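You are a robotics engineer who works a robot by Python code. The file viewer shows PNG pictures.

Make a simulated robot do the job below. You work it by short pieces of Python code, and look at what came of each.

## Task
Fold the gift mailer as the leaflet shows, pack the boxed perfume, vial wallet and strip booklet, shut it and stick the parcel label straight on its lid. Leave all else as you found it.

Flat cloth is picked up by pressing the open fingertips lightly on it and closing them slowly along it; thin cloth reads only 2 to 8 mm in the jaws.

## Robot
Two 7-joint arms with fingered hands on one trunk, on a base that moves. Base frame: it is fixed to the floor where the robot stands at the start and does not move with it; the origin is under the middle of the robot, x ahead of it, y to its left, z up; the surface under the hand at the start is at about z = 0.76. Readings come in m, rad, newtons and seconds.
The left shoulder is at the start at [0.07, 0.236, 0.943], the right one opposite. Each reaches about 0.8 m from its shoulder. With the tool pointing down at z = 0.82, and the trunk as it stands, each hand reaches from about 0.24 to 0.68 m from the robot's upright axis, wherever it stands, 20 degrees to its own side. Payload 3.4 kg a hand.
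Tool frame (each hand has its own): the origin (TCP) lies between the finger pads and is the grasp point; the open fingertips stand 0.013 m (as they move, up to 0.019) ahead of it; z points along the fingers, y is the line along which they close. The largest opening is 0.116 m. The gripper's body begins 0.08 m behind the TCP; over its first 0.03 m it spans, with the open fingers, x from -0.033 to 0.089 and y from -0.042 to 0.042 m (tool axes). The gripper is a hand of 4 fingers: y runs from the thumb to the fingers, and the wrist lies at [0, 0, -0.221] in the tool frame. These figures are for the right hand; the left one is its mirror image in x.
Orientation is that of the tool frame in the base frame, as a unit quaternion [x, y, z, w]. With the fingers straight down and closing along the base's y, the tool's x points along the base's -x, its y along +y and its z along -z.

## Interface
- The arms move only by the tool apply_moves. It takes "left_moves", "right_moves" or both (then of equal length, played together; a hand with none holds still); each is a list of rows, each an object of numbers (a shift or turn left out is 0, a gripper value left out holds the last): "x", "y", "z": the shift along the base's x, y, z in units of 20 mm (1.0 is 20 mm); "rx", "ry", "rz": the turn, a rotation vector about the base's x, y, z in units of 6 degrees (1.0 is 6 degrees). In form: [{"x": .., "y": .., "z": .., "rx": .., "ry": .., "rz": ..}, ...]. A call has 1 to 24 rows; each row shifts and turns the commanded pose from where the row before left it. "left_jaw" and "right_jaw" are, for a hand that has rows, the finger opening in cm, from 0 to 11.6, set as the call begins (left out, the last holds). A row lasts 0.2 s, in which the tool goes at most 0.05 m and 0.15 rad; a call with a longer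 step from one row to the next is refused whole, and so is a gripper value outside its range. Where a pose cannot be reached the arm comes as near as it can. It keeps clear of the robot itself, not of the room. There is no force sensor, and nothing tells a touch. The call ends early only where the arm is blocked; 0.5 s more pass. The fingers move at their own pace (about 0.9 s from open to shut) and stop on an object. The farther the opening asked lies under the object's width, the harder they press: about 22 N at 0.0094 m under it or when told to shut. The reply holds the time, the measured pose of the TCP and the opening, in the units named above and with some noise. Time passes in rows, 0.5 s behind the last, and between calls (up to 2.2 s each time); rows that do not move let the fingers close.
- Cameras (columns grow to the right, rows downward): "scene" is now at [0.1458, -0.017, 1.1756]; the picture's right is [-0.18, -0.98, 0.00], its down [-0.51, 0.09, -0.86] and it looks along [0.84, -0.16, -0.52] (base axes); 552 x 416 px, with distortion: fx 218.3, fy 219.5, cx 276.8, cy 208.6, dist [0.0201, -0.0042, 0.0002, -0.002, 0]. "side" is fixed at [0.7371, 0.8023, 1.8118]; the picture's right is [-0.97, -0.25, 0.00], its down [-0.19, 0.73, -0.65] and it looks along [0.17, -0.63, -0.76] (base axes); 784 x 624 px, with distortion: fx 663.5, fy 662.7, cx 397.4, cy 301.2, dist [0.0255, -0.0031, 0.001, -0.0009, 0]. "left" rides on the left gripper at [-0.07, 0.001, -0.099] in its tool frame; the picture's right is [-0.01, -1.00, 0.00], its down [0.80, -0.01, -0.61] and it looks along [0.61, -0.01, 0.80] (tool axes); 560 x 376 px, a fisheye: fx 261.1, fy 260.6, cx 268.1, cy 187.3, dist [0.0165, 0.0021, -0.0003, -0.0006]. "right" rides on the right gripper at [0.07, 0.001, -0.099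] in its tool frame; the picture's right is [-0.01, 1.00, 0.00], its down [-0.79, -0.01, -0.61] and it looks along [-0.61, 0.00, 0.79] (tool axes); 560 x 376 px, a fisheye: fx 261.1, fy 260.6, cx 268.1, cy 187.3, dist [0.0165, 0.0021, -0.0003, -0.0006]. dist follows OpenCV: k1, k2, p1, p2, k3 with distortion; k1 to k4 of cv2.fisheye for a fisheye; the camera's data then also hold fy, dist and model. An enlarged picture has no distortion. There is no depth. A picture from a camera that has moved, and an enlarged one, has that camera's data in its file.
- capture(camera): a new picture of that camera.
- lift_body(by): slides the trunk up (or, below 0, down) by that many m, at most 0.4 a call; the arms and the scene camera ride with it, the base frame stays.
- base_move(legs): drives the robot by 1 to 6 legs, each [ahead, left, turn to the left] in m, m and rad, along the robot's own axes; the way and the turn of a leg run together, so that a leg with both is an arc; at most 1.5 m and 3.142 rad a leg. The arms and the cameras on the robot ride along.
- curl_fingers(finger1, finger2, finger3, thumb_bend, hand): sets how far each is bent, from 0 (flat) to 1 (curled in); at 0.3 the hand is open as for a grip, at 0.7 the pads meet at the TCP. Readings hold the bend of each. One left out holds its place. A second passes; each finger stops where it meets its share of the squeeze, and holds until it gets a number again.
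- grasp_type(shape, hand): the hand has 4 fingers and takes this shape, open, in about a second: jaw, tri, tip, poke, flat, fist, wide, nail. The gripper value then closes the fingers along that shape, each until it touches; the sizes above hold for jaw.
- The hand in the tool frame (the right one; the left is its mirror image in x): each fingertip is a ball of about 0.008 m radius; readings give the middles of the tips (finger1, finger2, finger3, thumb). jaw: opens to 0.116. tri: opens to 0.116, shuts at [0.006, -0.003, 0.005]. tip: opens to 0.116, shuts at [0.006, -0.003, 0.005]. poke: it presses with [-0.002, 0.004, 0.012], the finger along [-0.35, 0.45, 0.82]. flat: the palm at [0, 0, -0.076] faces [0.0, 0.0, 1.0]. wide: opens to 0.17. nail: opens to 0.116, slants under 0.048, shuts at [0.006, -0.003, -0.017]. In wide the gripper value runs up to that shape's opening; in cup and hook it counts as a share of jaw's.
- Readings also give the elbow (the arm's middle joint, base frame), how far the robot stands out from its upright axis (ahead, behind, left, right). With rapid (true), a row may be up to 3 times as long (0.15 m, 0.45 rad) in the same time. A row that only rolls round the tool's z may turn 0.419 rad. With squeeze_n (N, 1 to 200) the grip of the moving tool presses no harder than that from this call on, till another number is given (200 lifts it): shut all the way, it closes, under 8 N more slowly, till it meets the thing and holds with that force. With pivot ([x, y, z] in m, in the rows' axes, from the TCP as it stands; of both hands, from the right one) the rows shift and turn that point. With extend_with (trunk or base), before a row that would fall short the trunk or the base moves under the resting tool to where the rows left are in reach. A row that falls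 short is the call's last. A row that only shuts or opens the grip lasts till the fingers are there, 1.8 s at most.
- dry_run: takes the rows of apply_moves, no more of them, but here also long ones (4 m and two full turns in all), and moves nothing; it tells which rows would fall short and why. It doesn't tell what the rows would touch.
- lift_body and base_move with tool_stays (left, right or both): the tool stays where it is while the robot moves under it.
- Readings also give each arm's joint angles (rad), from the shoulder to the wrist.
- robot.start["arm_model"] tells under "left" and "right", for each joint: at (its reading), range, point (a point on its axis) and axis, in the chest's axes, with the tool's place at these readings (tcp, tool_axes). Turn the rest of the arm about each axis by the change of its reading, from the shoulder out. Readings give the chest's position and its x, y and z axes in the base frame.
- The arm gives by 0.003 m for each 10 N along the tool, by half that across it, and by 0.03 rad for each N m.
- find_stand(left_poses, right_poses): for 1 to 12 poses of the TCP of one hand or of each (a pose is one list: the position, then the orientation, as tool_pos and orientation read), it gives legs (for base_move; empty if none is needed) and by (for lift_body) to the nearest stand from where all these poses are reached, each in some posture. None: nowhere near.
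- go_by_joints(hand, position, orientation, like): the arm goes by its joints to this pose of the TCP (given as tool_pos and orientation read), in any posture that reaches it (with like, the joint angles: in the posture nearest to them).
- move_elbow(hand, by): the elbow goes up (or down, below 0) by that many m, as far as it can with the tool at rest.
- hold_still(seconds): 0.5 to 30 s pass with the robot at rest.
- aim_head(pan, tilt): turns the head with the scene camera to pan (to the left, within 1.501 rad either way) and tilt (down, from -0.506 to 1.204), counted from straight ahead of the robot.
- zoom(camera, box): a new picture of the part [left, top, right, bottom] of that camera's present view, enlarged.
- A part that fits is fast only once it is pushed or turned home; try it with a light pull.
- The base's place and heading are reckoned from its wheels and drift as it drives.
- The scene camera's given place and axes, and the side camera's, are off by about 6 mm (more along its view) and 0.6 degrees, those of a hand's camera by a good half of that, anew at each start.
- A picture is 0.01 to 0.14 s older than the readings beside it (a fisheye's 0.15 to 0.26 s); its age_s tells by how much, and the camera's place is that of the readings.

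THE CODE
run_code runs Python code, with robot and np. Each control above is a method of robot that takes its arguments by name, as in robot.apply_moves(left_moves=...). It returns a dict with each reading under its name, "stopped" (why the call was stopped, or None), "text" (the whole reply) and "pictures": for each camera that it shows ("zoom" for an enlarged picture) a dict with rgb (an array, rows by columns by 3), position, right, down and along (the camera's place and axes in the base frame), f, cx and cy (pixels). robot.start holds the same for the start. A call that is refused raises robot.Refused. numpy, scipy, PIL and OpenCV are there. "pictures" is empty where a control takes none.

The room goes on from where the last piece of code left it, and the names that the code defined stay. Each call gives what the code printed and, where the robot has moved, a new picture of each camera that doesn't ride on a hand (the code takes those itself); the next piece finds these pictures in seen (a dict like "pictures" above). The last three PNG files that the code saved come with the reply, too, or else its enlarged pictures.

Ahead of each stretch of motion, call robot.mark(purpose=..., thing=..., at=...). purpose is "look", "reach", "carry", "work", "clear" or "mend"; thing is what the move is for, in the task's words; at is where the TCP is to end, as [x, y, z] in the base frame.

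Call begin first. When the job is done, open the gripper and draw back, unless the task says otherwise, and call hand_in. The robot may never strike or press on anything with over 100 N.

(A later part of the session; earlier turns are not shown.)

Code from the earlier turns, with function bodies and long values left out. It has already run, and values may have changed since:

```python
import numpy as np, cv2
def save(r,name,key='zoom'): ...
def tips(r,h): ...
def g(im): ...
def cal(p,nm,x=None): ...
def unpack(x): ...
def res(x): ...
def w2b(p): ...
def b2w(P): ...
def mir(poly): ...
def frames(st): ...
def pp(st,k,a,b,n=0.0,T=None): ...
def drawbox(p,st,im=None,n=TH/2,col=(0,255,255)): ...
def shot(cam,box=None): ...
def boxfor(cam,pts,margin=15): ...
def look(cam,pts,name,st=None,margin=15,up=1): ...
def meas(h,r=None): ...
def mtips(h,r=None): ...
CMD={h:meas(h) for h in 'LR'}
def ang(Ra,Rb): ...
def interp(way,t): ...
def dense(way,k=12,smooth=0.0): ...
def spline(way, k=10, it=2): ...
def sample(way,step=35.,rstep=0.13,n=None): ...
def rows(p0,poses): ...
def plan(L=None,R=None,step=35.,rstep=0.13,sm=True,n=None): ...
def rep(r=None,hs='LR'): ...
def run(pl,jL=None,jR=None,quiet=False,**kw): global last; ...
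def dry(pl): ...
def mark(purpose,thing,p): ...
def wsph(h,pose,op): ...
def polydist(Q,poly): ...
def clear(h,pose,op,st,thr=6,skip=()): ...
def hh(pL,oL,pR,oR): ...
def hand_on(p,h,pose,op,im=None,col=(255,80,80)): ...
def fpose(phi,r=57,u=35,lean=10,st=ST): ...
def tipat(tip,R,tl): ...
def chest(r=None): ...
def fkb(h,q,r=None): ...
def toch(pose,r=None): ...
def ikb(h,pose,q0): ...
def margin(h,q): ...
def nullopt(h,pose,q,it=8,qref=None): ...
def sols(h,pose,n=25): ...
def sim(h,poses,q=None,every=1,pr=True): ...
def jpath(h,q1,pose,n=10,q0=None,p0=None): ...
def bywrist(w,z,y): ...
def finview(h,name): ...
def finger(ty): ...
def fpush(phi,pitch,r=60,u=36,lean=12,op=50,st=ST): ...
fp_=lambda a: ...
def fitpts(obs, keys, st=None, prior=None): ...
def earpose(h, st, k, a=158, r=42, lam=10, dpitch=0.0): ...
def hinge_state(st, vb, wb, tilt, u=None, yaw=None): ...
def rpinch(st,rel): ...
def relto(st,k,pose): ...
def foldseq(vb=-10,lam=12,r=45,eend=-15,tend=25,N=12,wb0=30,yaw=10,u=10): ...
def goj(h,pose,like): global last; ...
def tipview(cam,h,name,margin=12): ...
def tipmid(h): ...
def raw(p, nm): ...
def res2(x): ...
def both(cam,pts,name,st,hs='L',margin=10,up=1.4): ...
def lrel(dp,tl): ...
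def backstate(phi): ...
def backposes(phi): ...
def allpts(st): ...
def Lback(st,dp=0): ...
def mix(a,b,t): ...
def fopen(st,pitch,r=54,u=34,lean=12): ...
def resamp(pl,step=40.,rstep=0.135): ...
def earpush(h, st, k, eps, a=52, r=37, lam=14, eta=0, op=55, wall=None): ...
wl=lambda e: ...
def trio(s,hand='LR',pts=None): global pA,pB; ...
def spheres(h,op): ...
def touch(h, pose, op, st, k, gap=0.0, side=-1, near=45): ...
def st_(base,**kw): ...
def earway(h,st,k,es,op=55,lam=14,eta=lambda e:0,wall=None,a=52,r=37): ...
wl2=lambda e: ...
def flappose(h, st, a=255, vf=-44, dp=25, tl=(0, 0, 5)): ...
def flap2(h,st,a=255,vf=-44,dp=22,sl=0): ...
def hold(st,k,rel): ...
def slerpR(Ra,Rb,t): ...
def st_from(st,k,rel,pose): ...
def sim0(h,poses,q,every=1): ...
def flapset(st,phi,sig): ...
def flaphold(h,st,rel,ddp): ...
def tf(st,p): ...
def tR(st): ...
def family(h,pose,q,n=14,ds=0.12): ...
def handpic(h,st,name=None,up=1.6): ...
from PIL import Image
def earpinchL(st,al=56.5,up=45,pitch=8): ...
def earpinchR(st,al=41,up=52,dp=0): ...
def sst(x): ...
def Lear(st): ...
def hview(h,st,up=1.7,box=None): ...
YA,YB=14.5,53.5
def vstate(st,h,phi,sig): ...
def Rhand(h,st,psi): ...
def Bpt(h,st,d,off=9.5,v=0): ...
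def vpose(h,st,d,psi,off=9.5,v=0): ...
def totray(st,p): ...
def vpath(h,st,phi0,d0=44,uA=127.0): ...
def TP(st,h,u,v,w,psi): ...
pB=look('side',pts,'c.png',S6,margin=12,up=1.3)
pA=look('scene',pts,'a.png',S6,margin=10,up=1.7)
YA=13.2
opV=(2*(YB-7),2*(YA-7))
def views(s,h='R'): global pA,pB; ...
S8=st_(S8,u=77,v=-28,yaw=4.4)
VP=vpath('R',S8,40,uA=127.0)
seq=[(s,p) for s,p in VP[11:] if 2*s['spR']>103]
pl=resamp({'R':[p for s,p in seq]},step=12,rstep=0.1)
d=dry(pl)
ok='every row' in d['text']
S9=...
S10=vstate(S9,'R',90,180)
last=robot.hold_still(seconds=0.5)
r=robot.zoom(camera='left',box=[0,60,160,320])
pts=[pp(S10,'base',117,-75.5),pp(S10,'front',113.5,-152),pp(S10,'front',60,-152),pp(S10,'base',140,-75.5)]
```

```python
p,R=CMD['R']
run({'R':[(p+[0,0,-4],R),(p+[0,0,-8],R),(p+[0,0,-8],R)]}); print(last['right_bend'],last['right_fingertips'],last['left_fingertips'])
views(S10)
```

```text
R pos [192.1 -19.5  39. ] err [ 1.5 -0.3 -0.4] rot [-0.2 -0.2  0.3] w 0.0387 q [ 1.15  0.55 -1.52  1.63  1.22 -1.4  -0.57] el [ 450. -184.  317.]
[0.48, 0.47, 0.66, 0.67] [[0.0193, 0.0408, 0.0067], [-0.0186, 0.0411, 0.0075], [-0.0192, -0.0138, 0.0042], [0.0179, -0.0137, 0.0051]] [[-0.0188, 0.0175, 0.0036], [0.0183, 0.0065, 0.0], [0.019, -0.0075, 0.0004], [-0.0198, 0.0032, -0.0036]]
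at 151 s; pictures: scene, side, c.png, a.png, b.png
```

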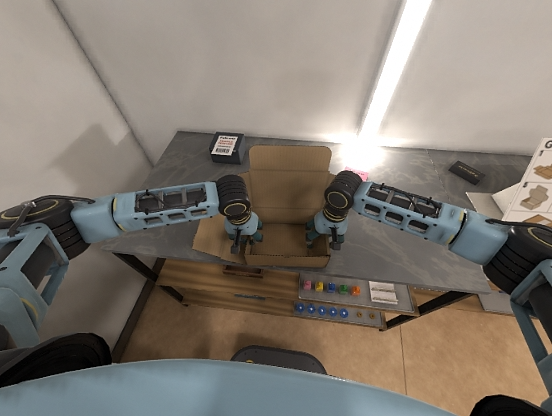

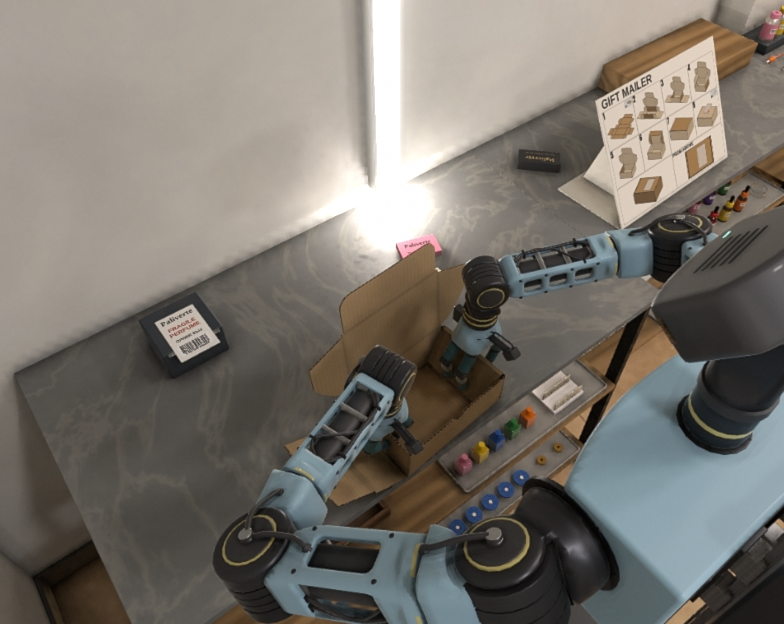

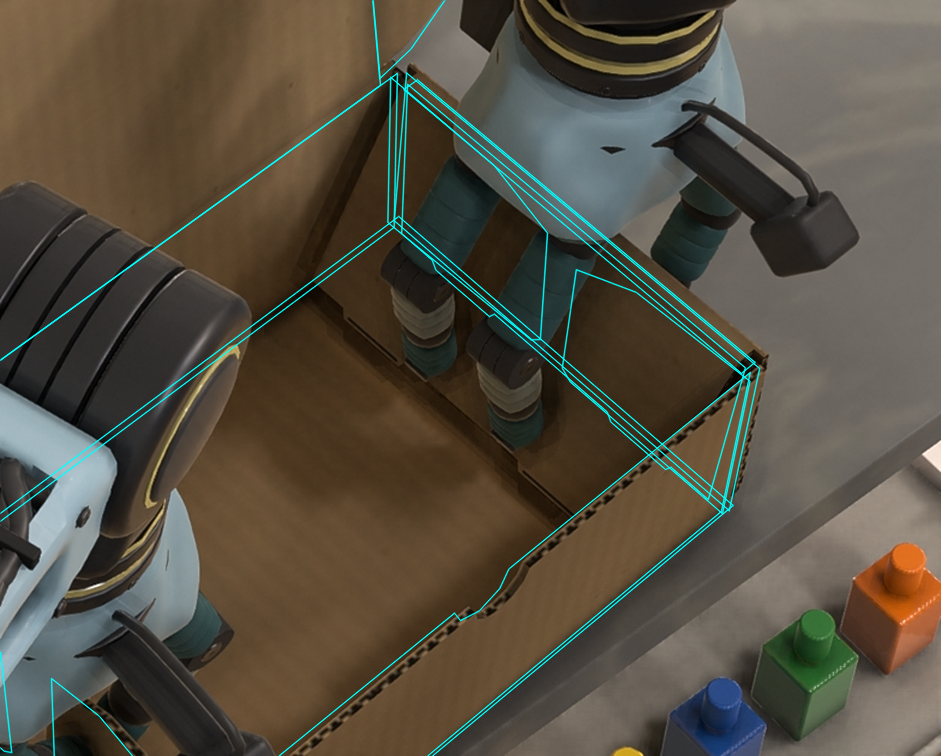

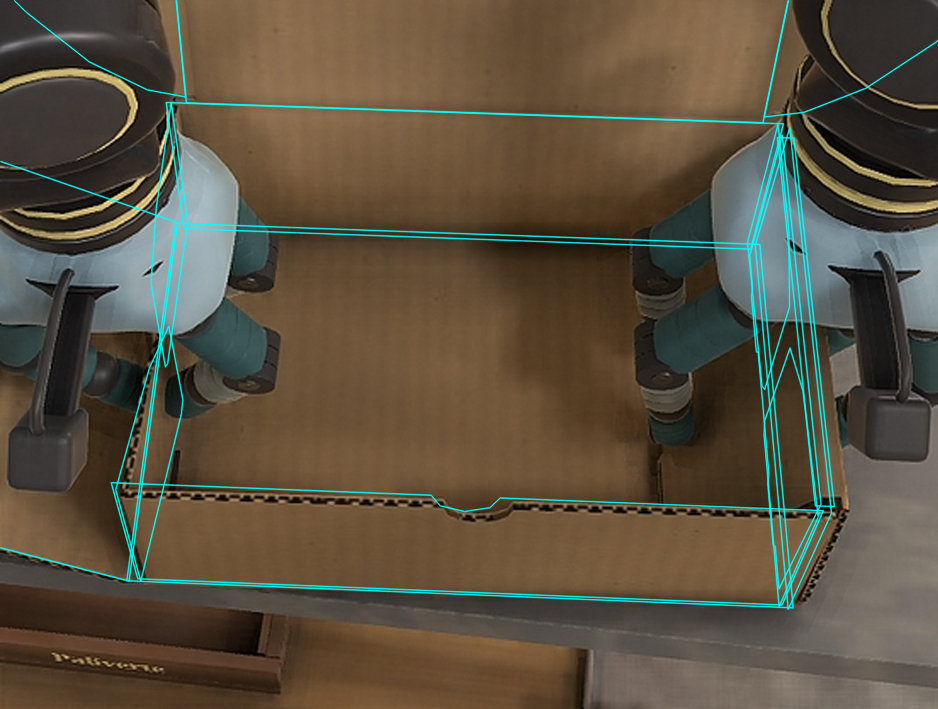

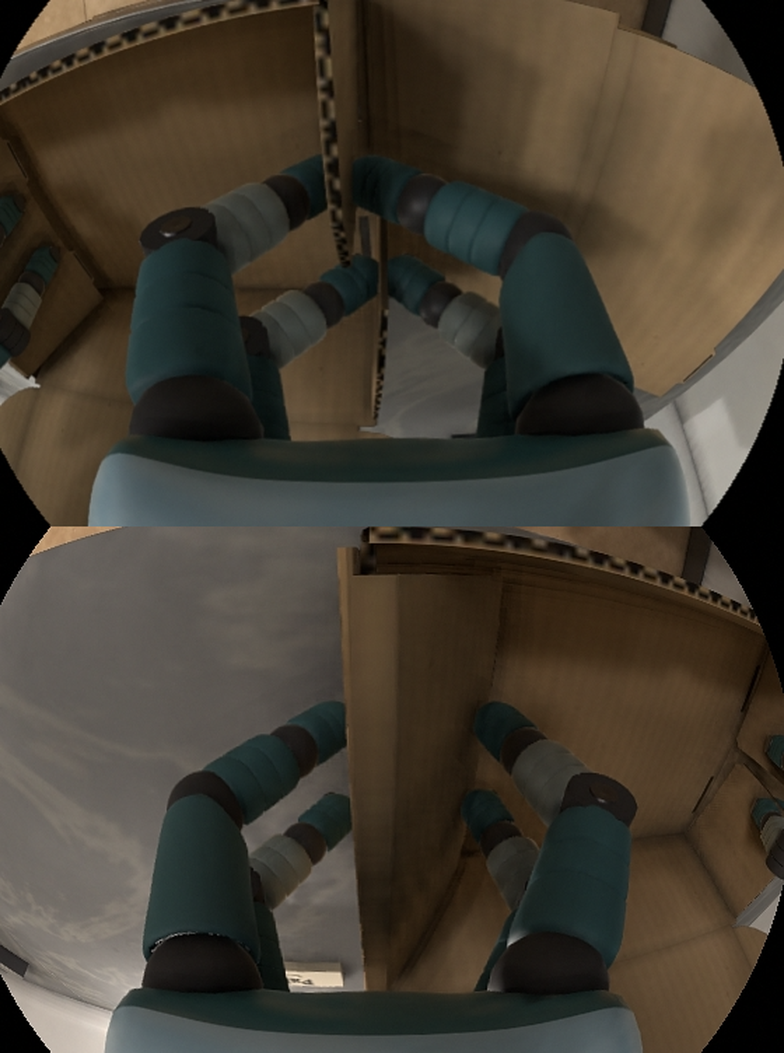

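```python
last=robot.curl_fingers(finger1=0.8,finger2=0.8,hand='right'); rep(hs='R'); print(last['right_bend'],last['right_fingertips'])
views(S10)
```

```text
R pos [190.5 -19.   38. ] err [-0.1  0.3 -1.4] rot [-0.  -0.2  0.2] w 0.0295 q [ 1.15  0.55 -1.52  1.63  1.22 -1.4  -0.56] el [ 450. -184.  317.]
[0.54, 0.54, 0.65, 0.65] [[0.0191, 0.0297, 0.0062], [-0.0197, 0.0309, 0.0078], [-0.019, -0.0137, 0.006], [0.0183, -0.0135, 0.0042]]
at 152 s; pictures: scene, side, c.png, a.png, b.png
```

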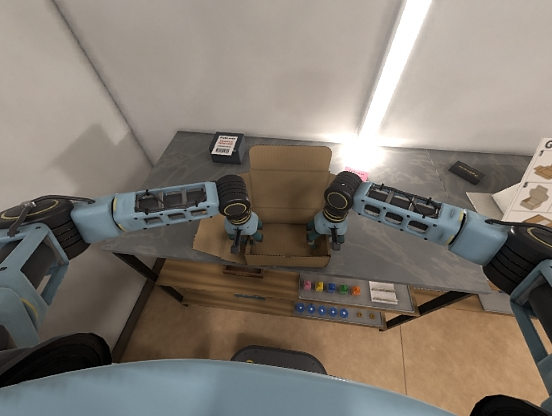

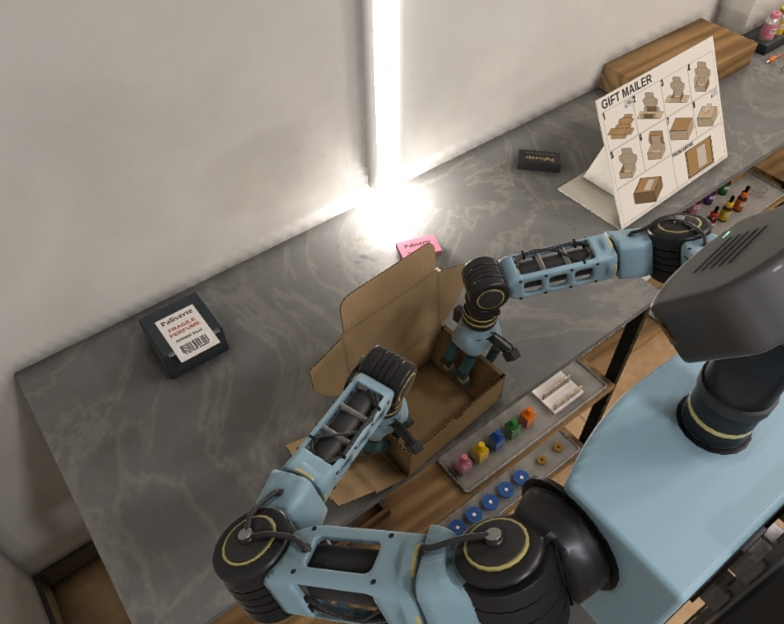

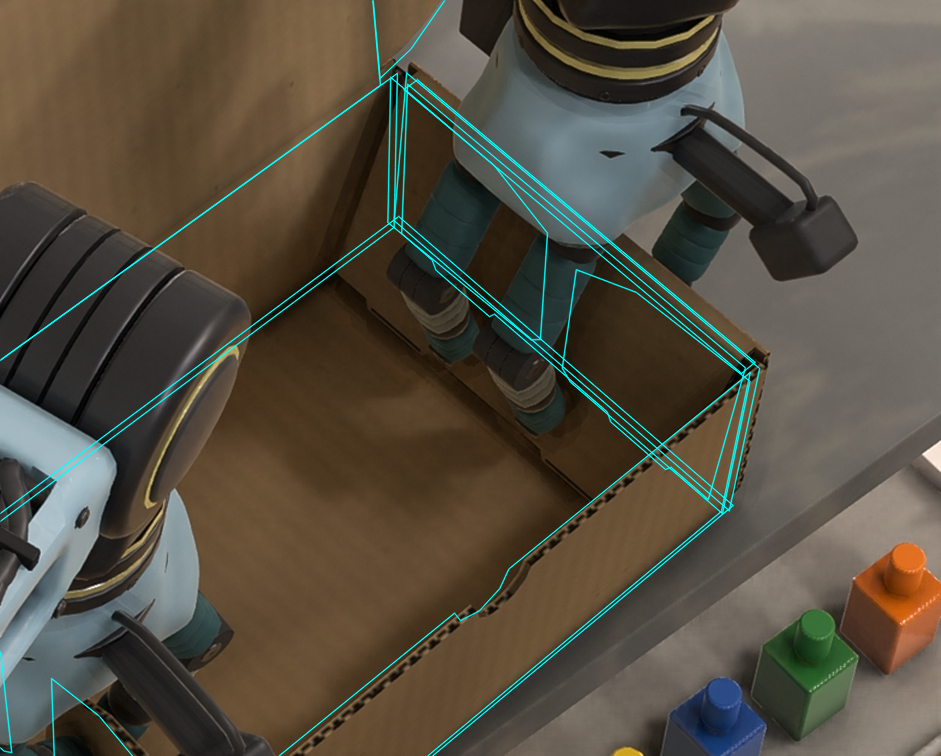

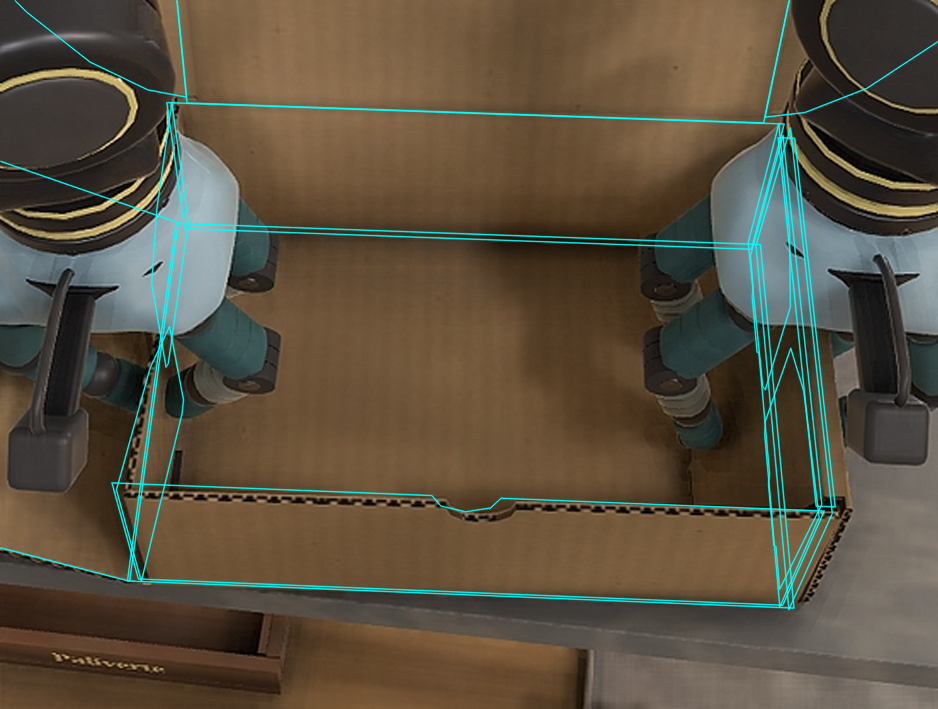

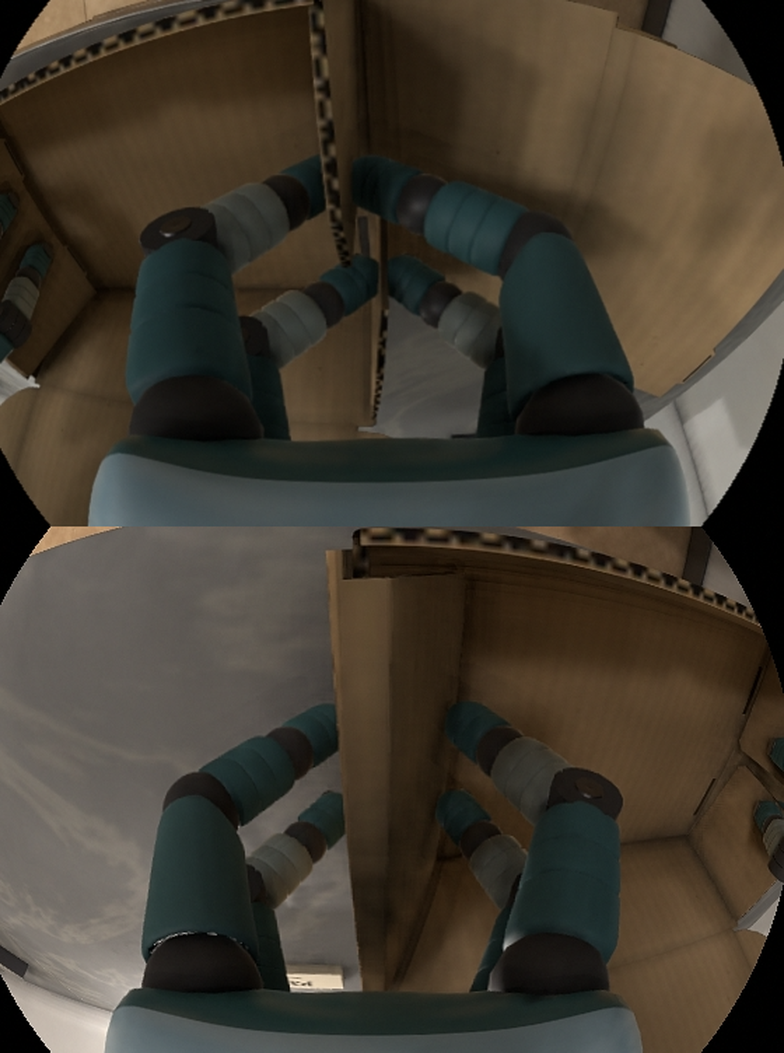

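```python
run({'R':[CMD['R']]},jR=0); print(last['right_bend'],last['right_fingertips'])
views(S10)
```

```text
R pos [191.5 -20.1  38.5] err [ 0.9 -0.8 -0.9] rot [-0.  -0.2  0.3] w 0.0137 q [ 1.15  0.56 -1.52  1.63  1.22 -1.4  -0.56] el [ 450. -184.  317.]
[0.66, 0.66, 0.72, 0.68] [[0.0191, 0.0151, 0.0013], [-0.0183, 0.0148, 0.0023], [-0.0185, -0.0041, 0.0015], [0.0179, -0.0053, 0.0007]]
at 153 s; pictures: scene, side, c.png, a.png, b.png
```

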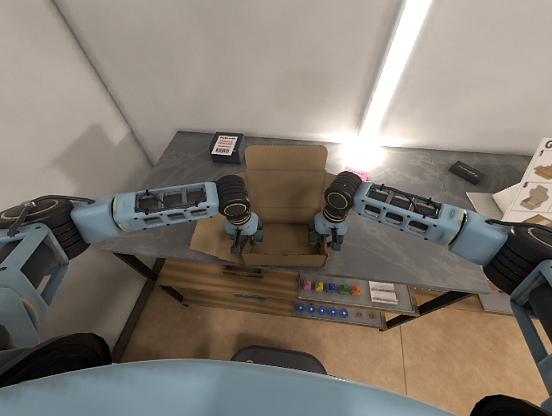

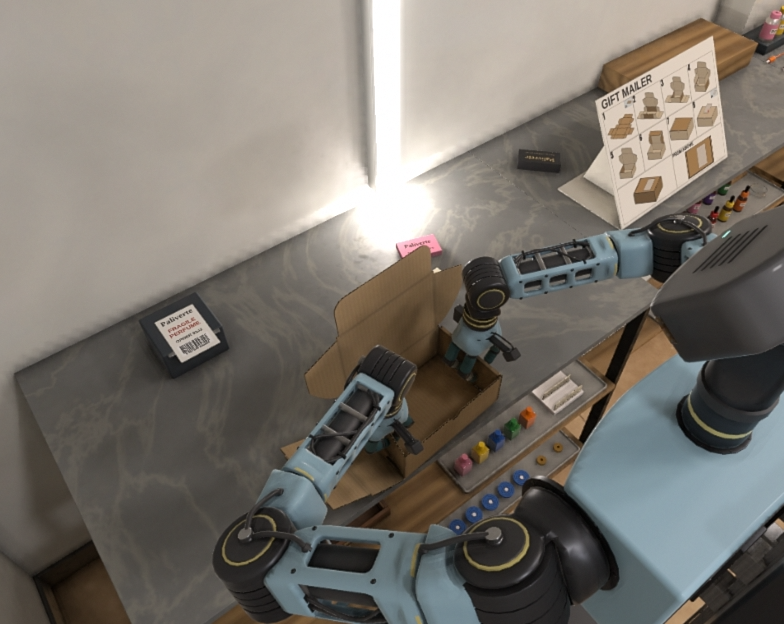

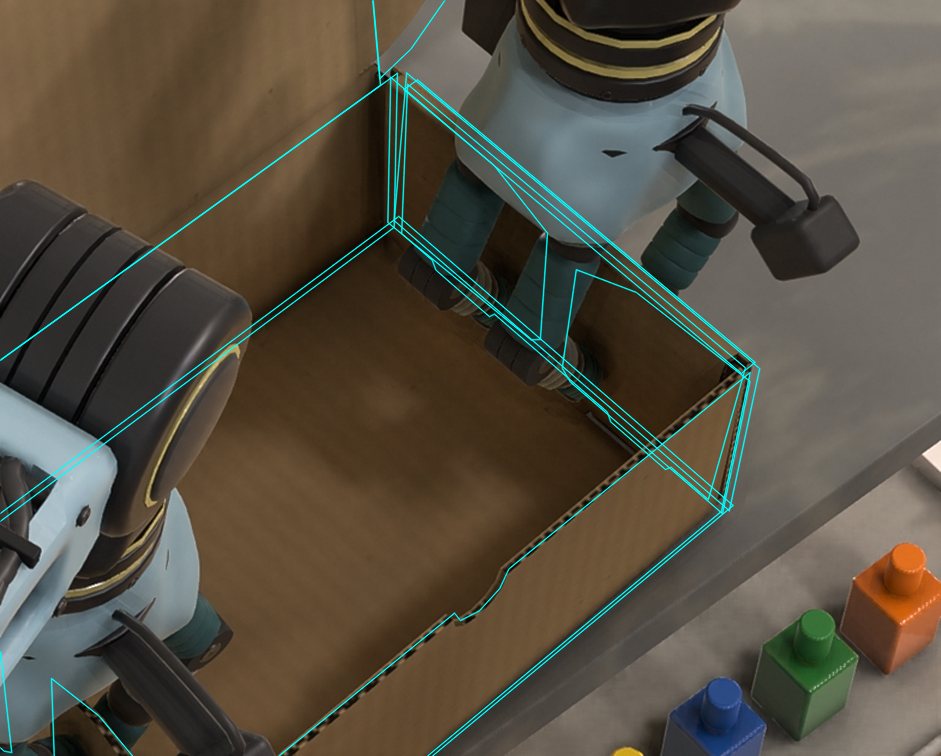

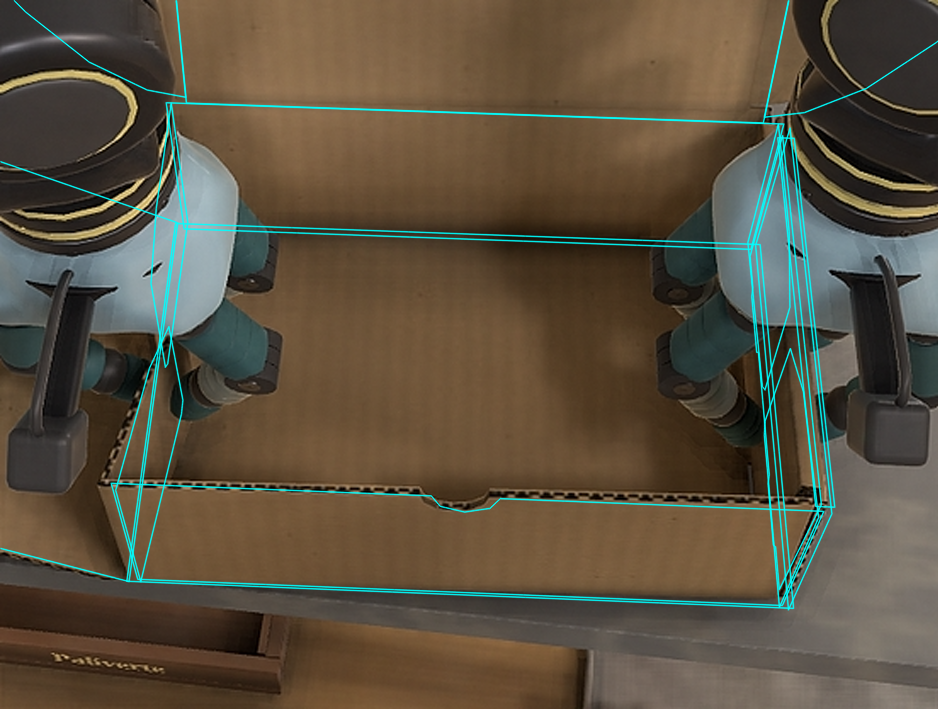

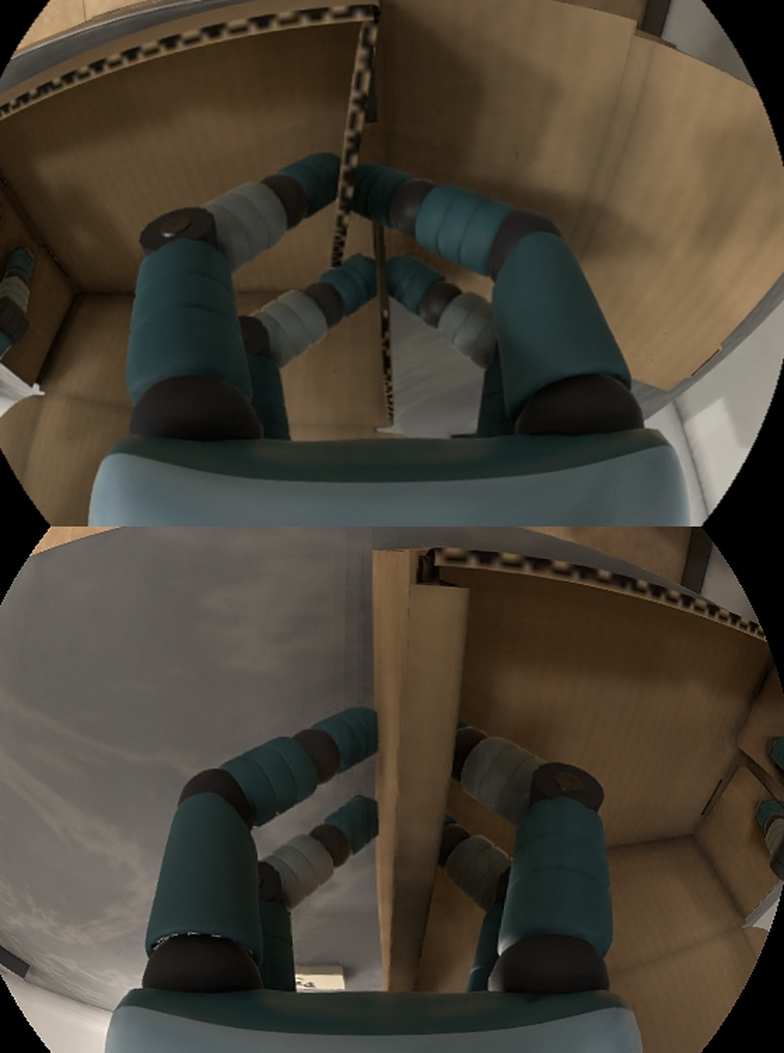

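```python
S10=st_(S10,u=72)
pts=[pp(S10,'base',110,-60),pp(S10,'base',110,60),pp(S10,'base',85,-60),pp(S10,'base',85,60),pp(S10,'outR',150,0)]
def bright(p,name,g=0.6,up=1.5):
    a=(255*(p['rgb']/255.)**g).astype(np.uint8); Image.fromarray(cv2.resize(a,None,fx=up,fy=up,interpolation=cv2.INTER_CUBIC)).save(name)
bright(look('side',pts,None,None,margin=6),'a.png',up=1.2)
bright(look('scene',pts,None,None,margin=6),'b.png')
bright(shot('left',[0,60,130,260]),'c.png')
```

```text
at 153 s; pictures: a.png, b.png, c.png
```

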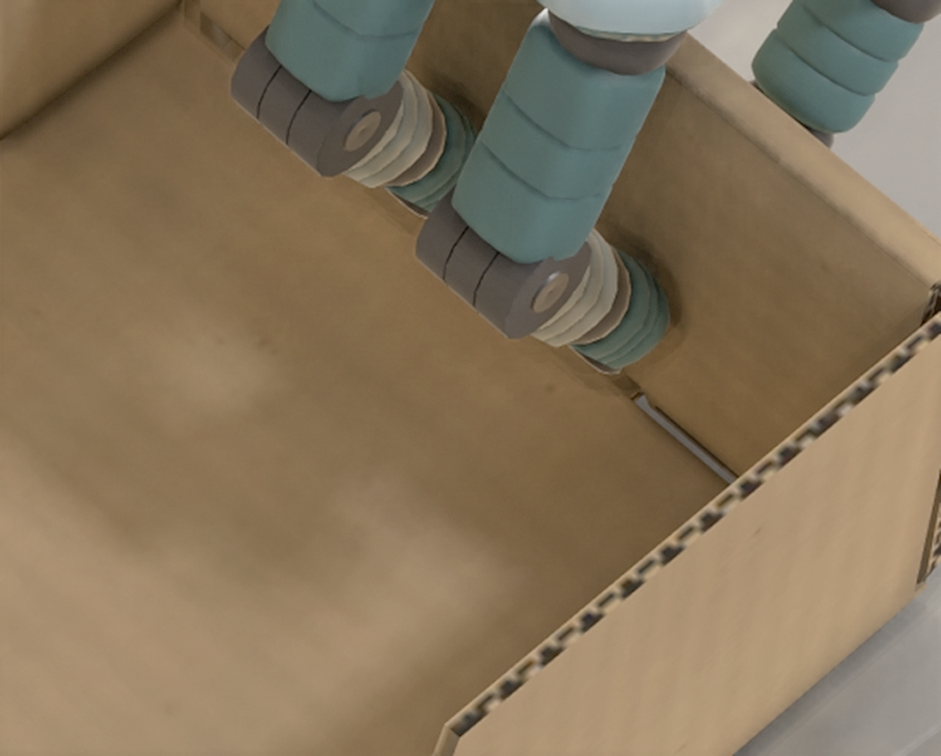

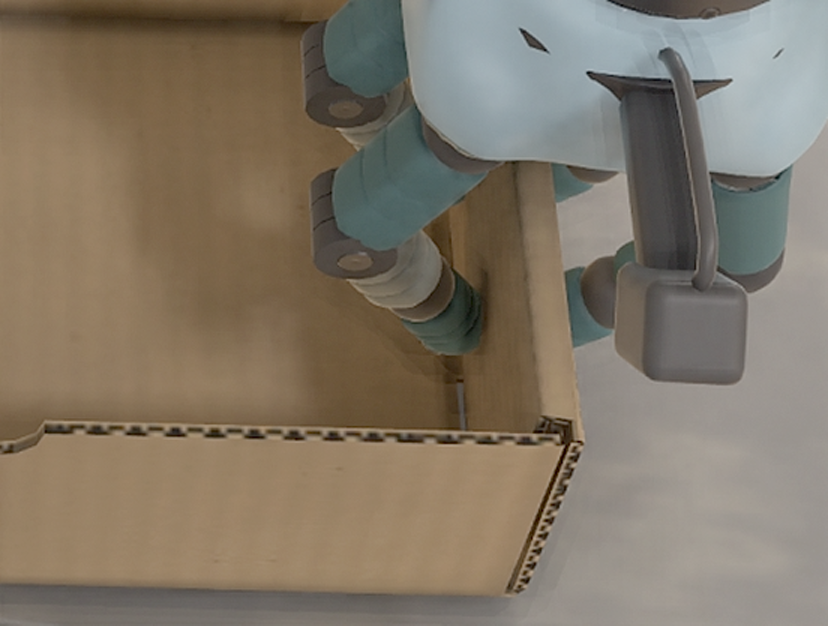

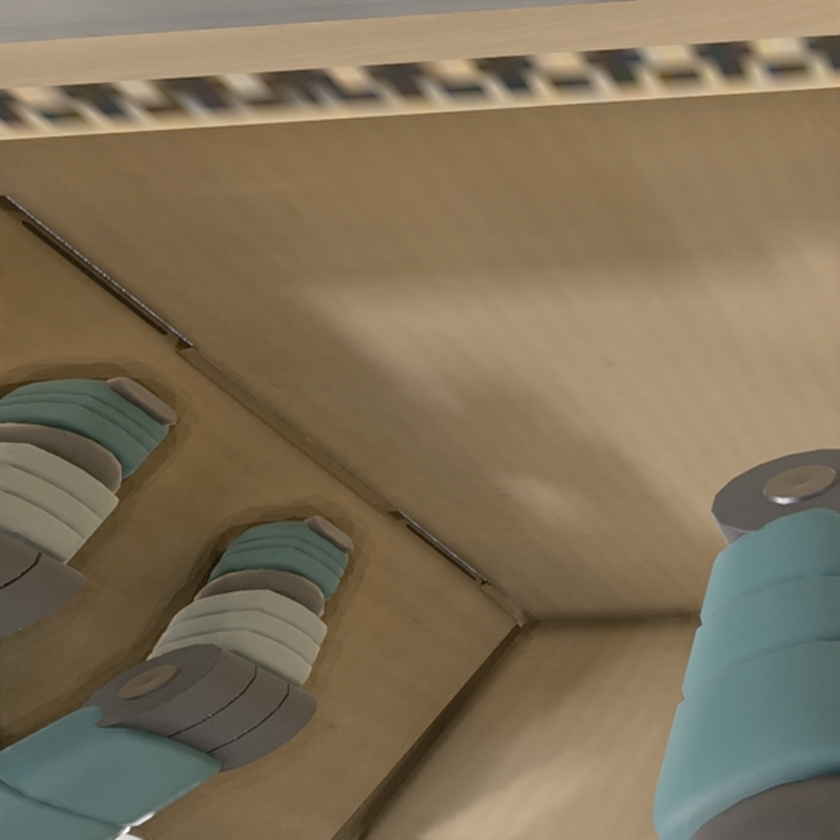

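```python
S10=st_(S10,outR=90,spR=90,inR=90,u=72,v=-27,yaw=4.4,outL=30)
trio(S10,'L')
```

```text
at 153 s; pictures: a.png, c.png, b.png
```

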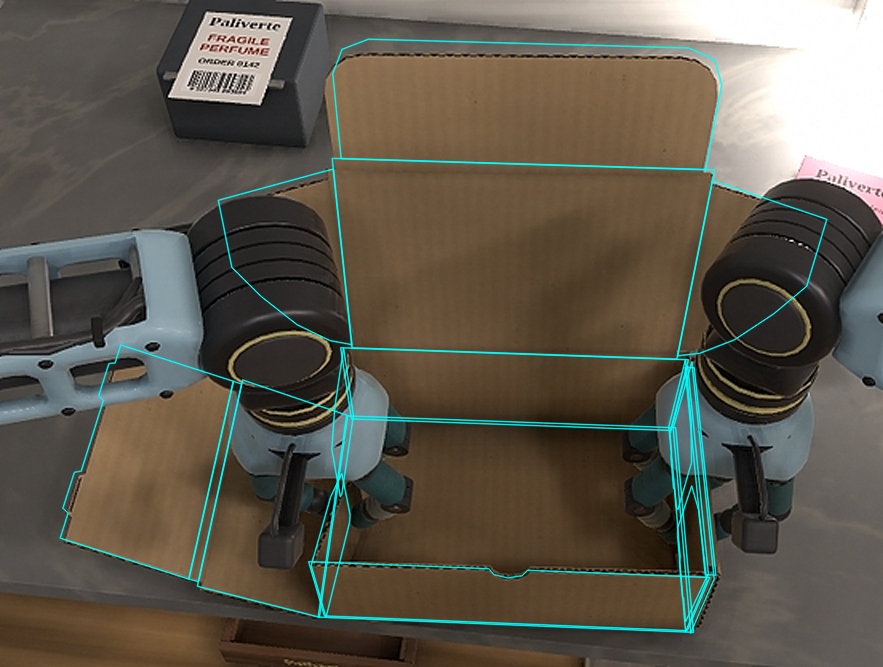

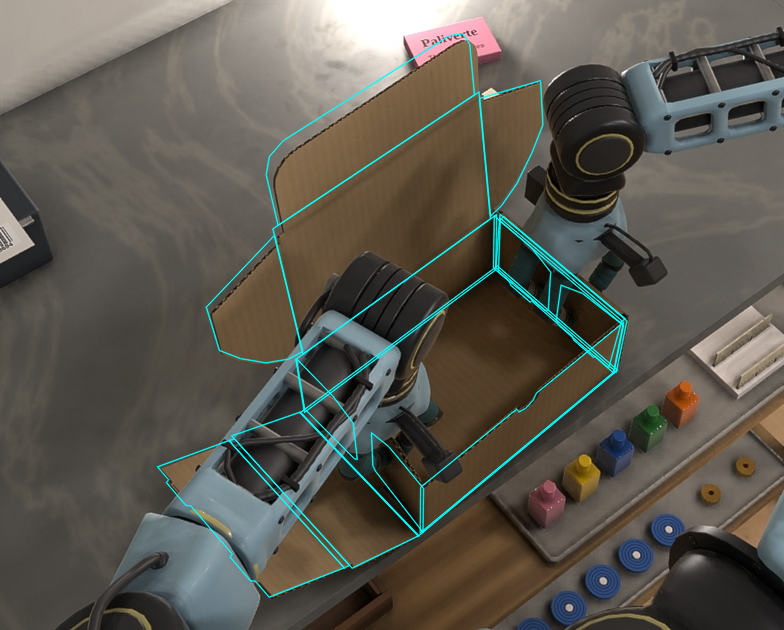

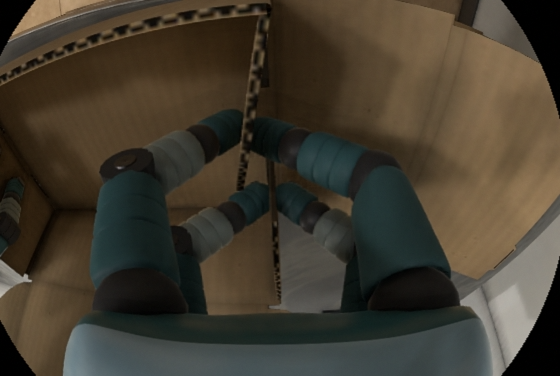

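```python
S11=st_(S10,u=73,v=-27,yaw=4.4,lid=-3,feL=85,beL=85,outL=29.5,spL=0.5,inL=0.5,back=88,front=89.5)
def vtouch(h,s,d,psi,gap=0.):
    off=9.5
    for _ in range(5):
        ps=vpose(h,s,d,psi,off); c=clear(h,ps,opV,s,thr=99).get('in'+h,(99,))[0]; off+=gap-c
    return vpose(h,s,d,psi,off),off
for phi,d,psi in ((29.5,68,45),(40,64,44),(50,56,42),(60,48,40),(75,44,39),(90,44,38)):
    s=vstate(S11,'L',phi,1+(phi-29.5)/60*14); ps,off=vtouch('L',s,d,psi)
    B=totray(s,ps[0]+ps[1]@[0,YB,5]); A=totray(s,ps[0]+ps[1]@[0,-YA,2]); print(phi,round(off,1),B.round(),A.round(),clear('L',ps,opV,s,thr=25,skip=('feL','beL')))
s0=vstate(S11,'L',29.5,1)
start,_=vtouch('L',s0,68,45,gap=4)
pre=(start[0]-start[1][:,2]*32,start[1])
way=[TP(S11,'L',-123,-5,104,88),TP(S11,'L',-200,-3,134,76),TP(S11,'L',-310,0,116,55),(pre[0]+np.array([-8,0,14.]),Rhand('L',S11,47)),pre]
plL=plan(L=way,step=38,rstep=0.135)['L']
for ps in plL+[start]: print(totray(S11,ps[0]).round(),clear('L',ps,opV,s0,thr=12))
p,R=CMD['R']; plR=[(p+[0,0,-4],R)]*len(plL)
d=dry({'L':plL+[start],'R':plR+plR[-1:]}); ok='every row' in d['text']
_=sim('L',plL,every=3)
```

```text
29.5 12.0 [-256.    0.   70.] [-305.    0.   25.] {'inL': (-0.0, 'tip'), 'table': (14.9, 'tip')}
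40 9.8 [-235.   -0.   96.] [-284.   -0.   50.] {'inL': (0.0, 'tip')}
50 9.8 [-211.    0.  110.] [-258.   -0.   63.] {'inL': (-0.0, 'nail')}
60 10.8 [-187.   -0.  118.] [-232.   -0.   69.] {'inL': (0.0, 'nail')}
75 11.5 [-152.    0.  129.] [-197.    0.   80.] {'inL': (0.0, 'nail')}
90 11.3 [-116.   -0.  134.] [-159.   -0.   84.] {'inL': (-0.0, 'nail')}
[-121.   -4.   87.] {'feL': (8.2, 'tip'), 'beL': (8.7, 'tip')}
[-147.   -4.  113.] {}
[-183.   -3.  125.] {}
[-220.   -2.  129.] {}
[-257.   -1.  125.] {}
[-294.   -0.  115.] {}
[-321.    0.   90.] {}
[-322.   -0.   55.] {'inL': (11.9, 'nail')}
[-299.   -0.   32.] {'inL': (4.0, 'tip'), 'table': (11.5, 'tip')}
dry 9 every row is in reach
left fingertips at the last pose, as now bent (base frame): [[1.0, 0.413, 0.801], [1.038, 0.401, 0.793], [1.043, 0.409, 0.783], [1.009, 0.423, 0.794]]
right fingertips at the last pose, as now bent (base frame): [[0.782, 0.094, 0.79], [0.814, 0.073, 0.789], [0.803, 0.057, 0.789], [0.772, 0.078, 0.79]]
0 [ 1.1   0.77 -1.37  1.91  1.18 -1.51 -0.4 ] m 0.50 el [-313. -210.  324.] 
3 [ 1.04  1.23 -1.21  1.96  1.59 -1.28 -0.82] m 0.55 el [-391. -299.  366.] 
6 [ 0.81  1.4  -1.18  1.57  2.19 -1.13 -1.62] m 0.67 el [-407. -345.  374.] 
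7 [ 0.72  1.32 -1.18  1.41  2.31 -1.13 -1.81] m 0.55 el [-400. -334.  352.]
at 153 s; pictures: scene, side
```

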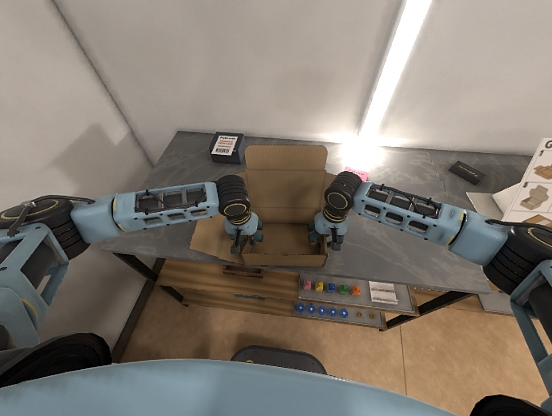

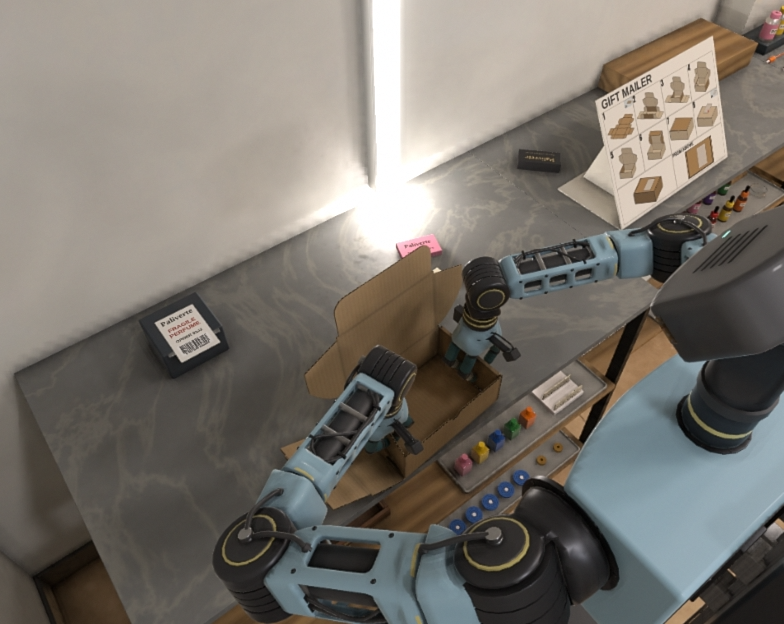

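```python
mark('reach','gift mailer left side wall',start[0])
last=robot.curl_fingers(finger1=0.382,finger2=0.382,finger3=0.66,thumb_bend=0.66,hand='left'); print(last['left_bend'],last['left_fingertips'])
run({'L':plL,'R':plR}); print(last['left_bend'],last['left_fingertips'],last['right_fingertips'])
trio(s0,'L')
```

```text
[0.38, 0.45, 0.66, 0.68] [[-0.019, 0.0539, 0.004], [0.0194, 0.0444, 0.0045], [0.0185, -0.0148, 0.0022], [-0.018, -0.0101, 0.0044]]
L pos [-250.9  -51.9   56.2] err [-3.2 -0.2  1.2] rot [ 0.  -0.3 -0.1] w 0.0527 q [ 0.75  1.33 -1.22  1.42  2.34 -1.13 -1.82] el [-400. -332.  355.]
R pos [189.6 -19.1  34.9] err [-1.   0.2 -0.5] rot [-0.1 -0.1  0.3] w 0.0123 q [ 1.14  0.55 -1.52  1.62  1.22 -1.39 -0.57] el [ 451. -184.  311.]
[0.38, 0.38, 0.66, 0.66] [[-0.0188, 0.0541, 0.0049], [0.0191, 0.0534, 0.0055], [0.0192, -0.0134, 0.0041], [-0.0181, -0.014, 0.0041]] [[0.0191, 0.0151, 0.0013], [-0.0192, 0.0163, 0.003], [-0.019, -0.0034, 0.0024], [0.0177, -0.0045, 0.0002]]
at 157 s; pictures: scene, side, a.png, c.png, b.png
```

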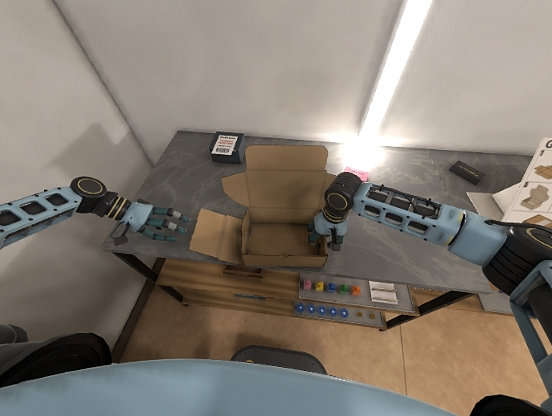

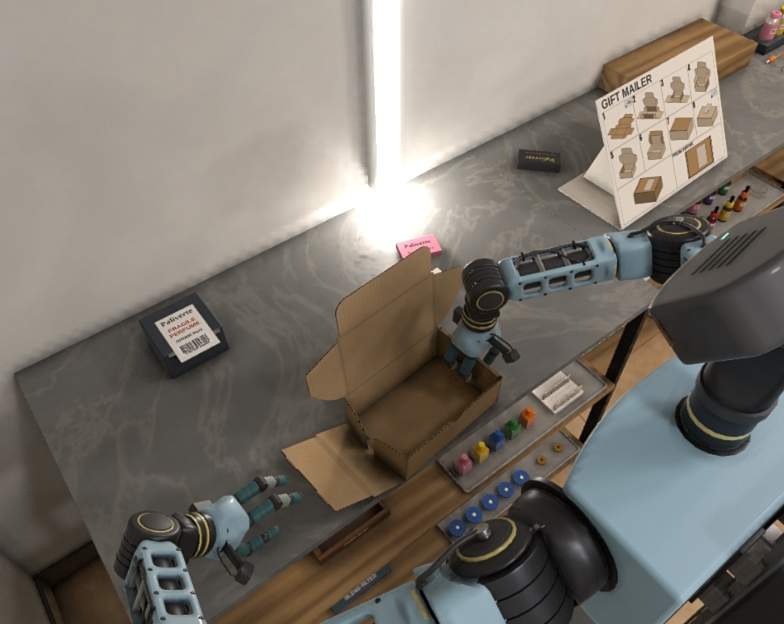

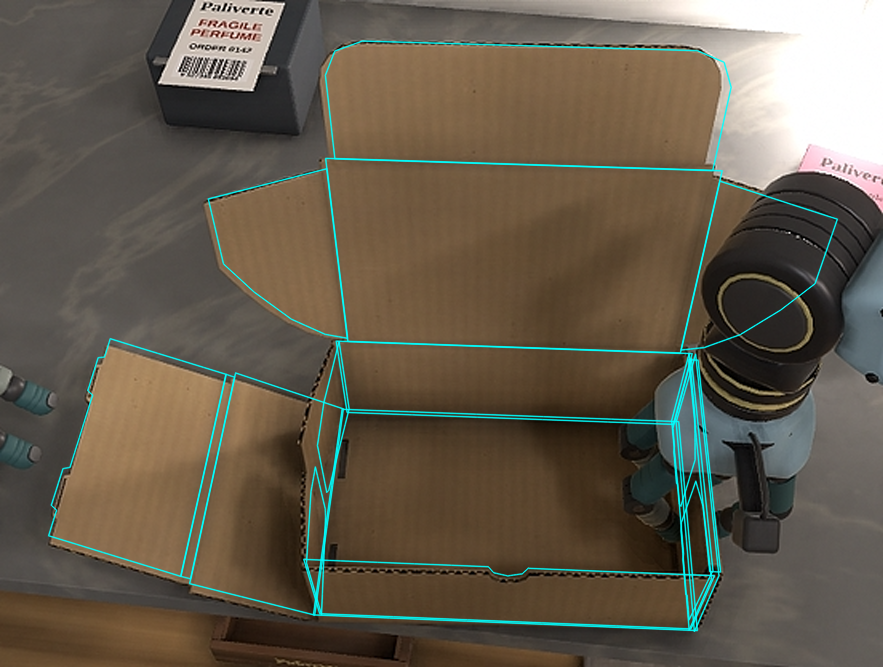

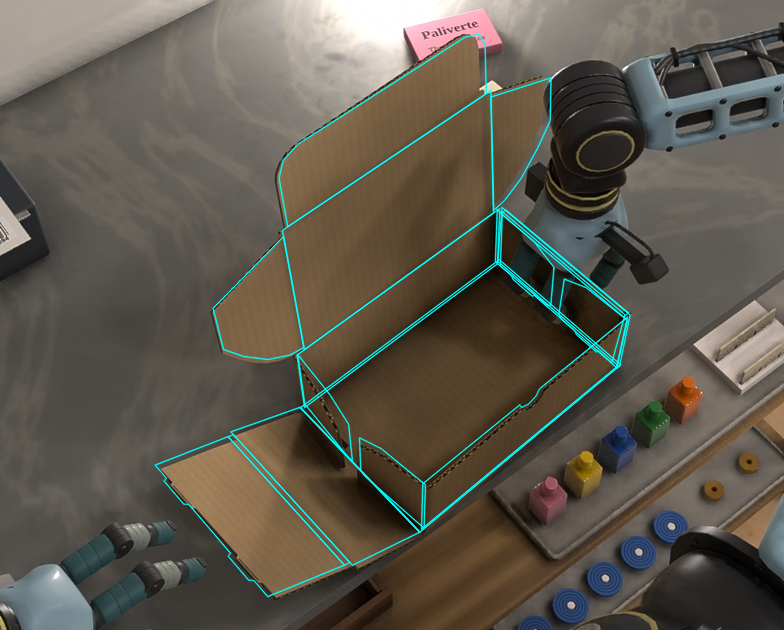

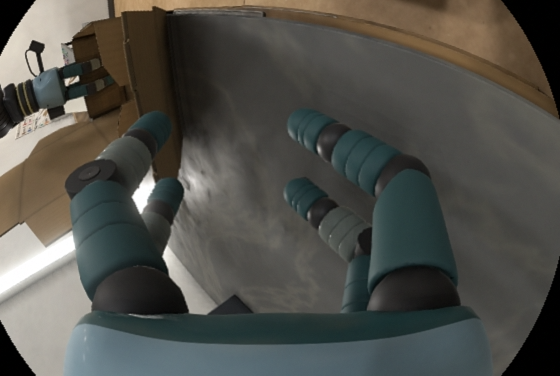

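```python
obs=[(pA,(49,541),'inL',-279,-69),(pB,(271,598),'inL',-279,-69),(pA,(108,343),'inL',-279,69.5),(pB,(159,467),'inL',-279,69.5),(pA,(305,563),'front',-113.5,-152.5),(pB,(425,485),'front',-113.5,-152.5),(pA,(716,575),'front',113.5,-152.5),(pA,(205,202),'wL',-175,269),(pB,(212,311),'wL',-175,269),(pB,(547,77),'wR',175,269)]
S11=fitpts(obs,['u','v','yaw','lid','outL'],s0)
ph0=S11['outL']
start,_=vtouch('L',vstate(S11,'L',ph0,1),68,45,gap=3.5)
poses=[(start[0]-start[1][:,2]*16,start[1]),start]; Ss=[S11,S11]
for phi in np.linspace(ph0,90,13)[1:]:
    s=vstate(S11,'L',phi,1+(phi-ph0)/(90-ph0)*15)
    ps,off=vtouch('L',s,np.interp(phi,[30,40,50,60,75],[68,64,56,49,44]),np.interp(phi,[30,60,90],[45,40,38])); poses.append(ps); Ss.append(s)
k=8; print(Ss[k]['outL'])
pl=resamp({'L':poses[:k+1]},step=18,rstep=0.1); print(len(pl['L']))
d=dry(pl); ok='every row' in d['text']
if ok:
    mark('work','gift mailer left side wall',poses[-1][0])
    run(pl); views(Ss[k],'L')
```

```text
{'u': 73.0, 'v': -26.9, 'yaw': 5.2, 'lid': -2.3, 'outL': 30.5} res [-0.2 -0.3  0.8 -0.2 -0.4 -0.8 -1.6  0.4 -0.2  0.6  0.8  0.1 -0.   0.  -0.  -0.4  0.9 -0.2  0.1 -0.6]
65.18854532107343
8
dry 8 every row is in reach
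left fingertips at the last pose, as now bent (base frame): [[0.938, 0.325, 0.881], [0.969, 0.304, 0.881], [0.994, 0.341, 0.829], [0.962, 0.362, 0.829]]
L pos [-138.3  -47.7   85.4] err [ 1.  -1.4 -0.7] rot [-0.2  0.1  0.2] w 0.0524 q [ 0.75  1.3  -1.19  1.71  2.27 -0.94 -1.56] el [-400. -330.  351.]
at 160 s; pictures: scene, side, c.png, a.png, b.png
```

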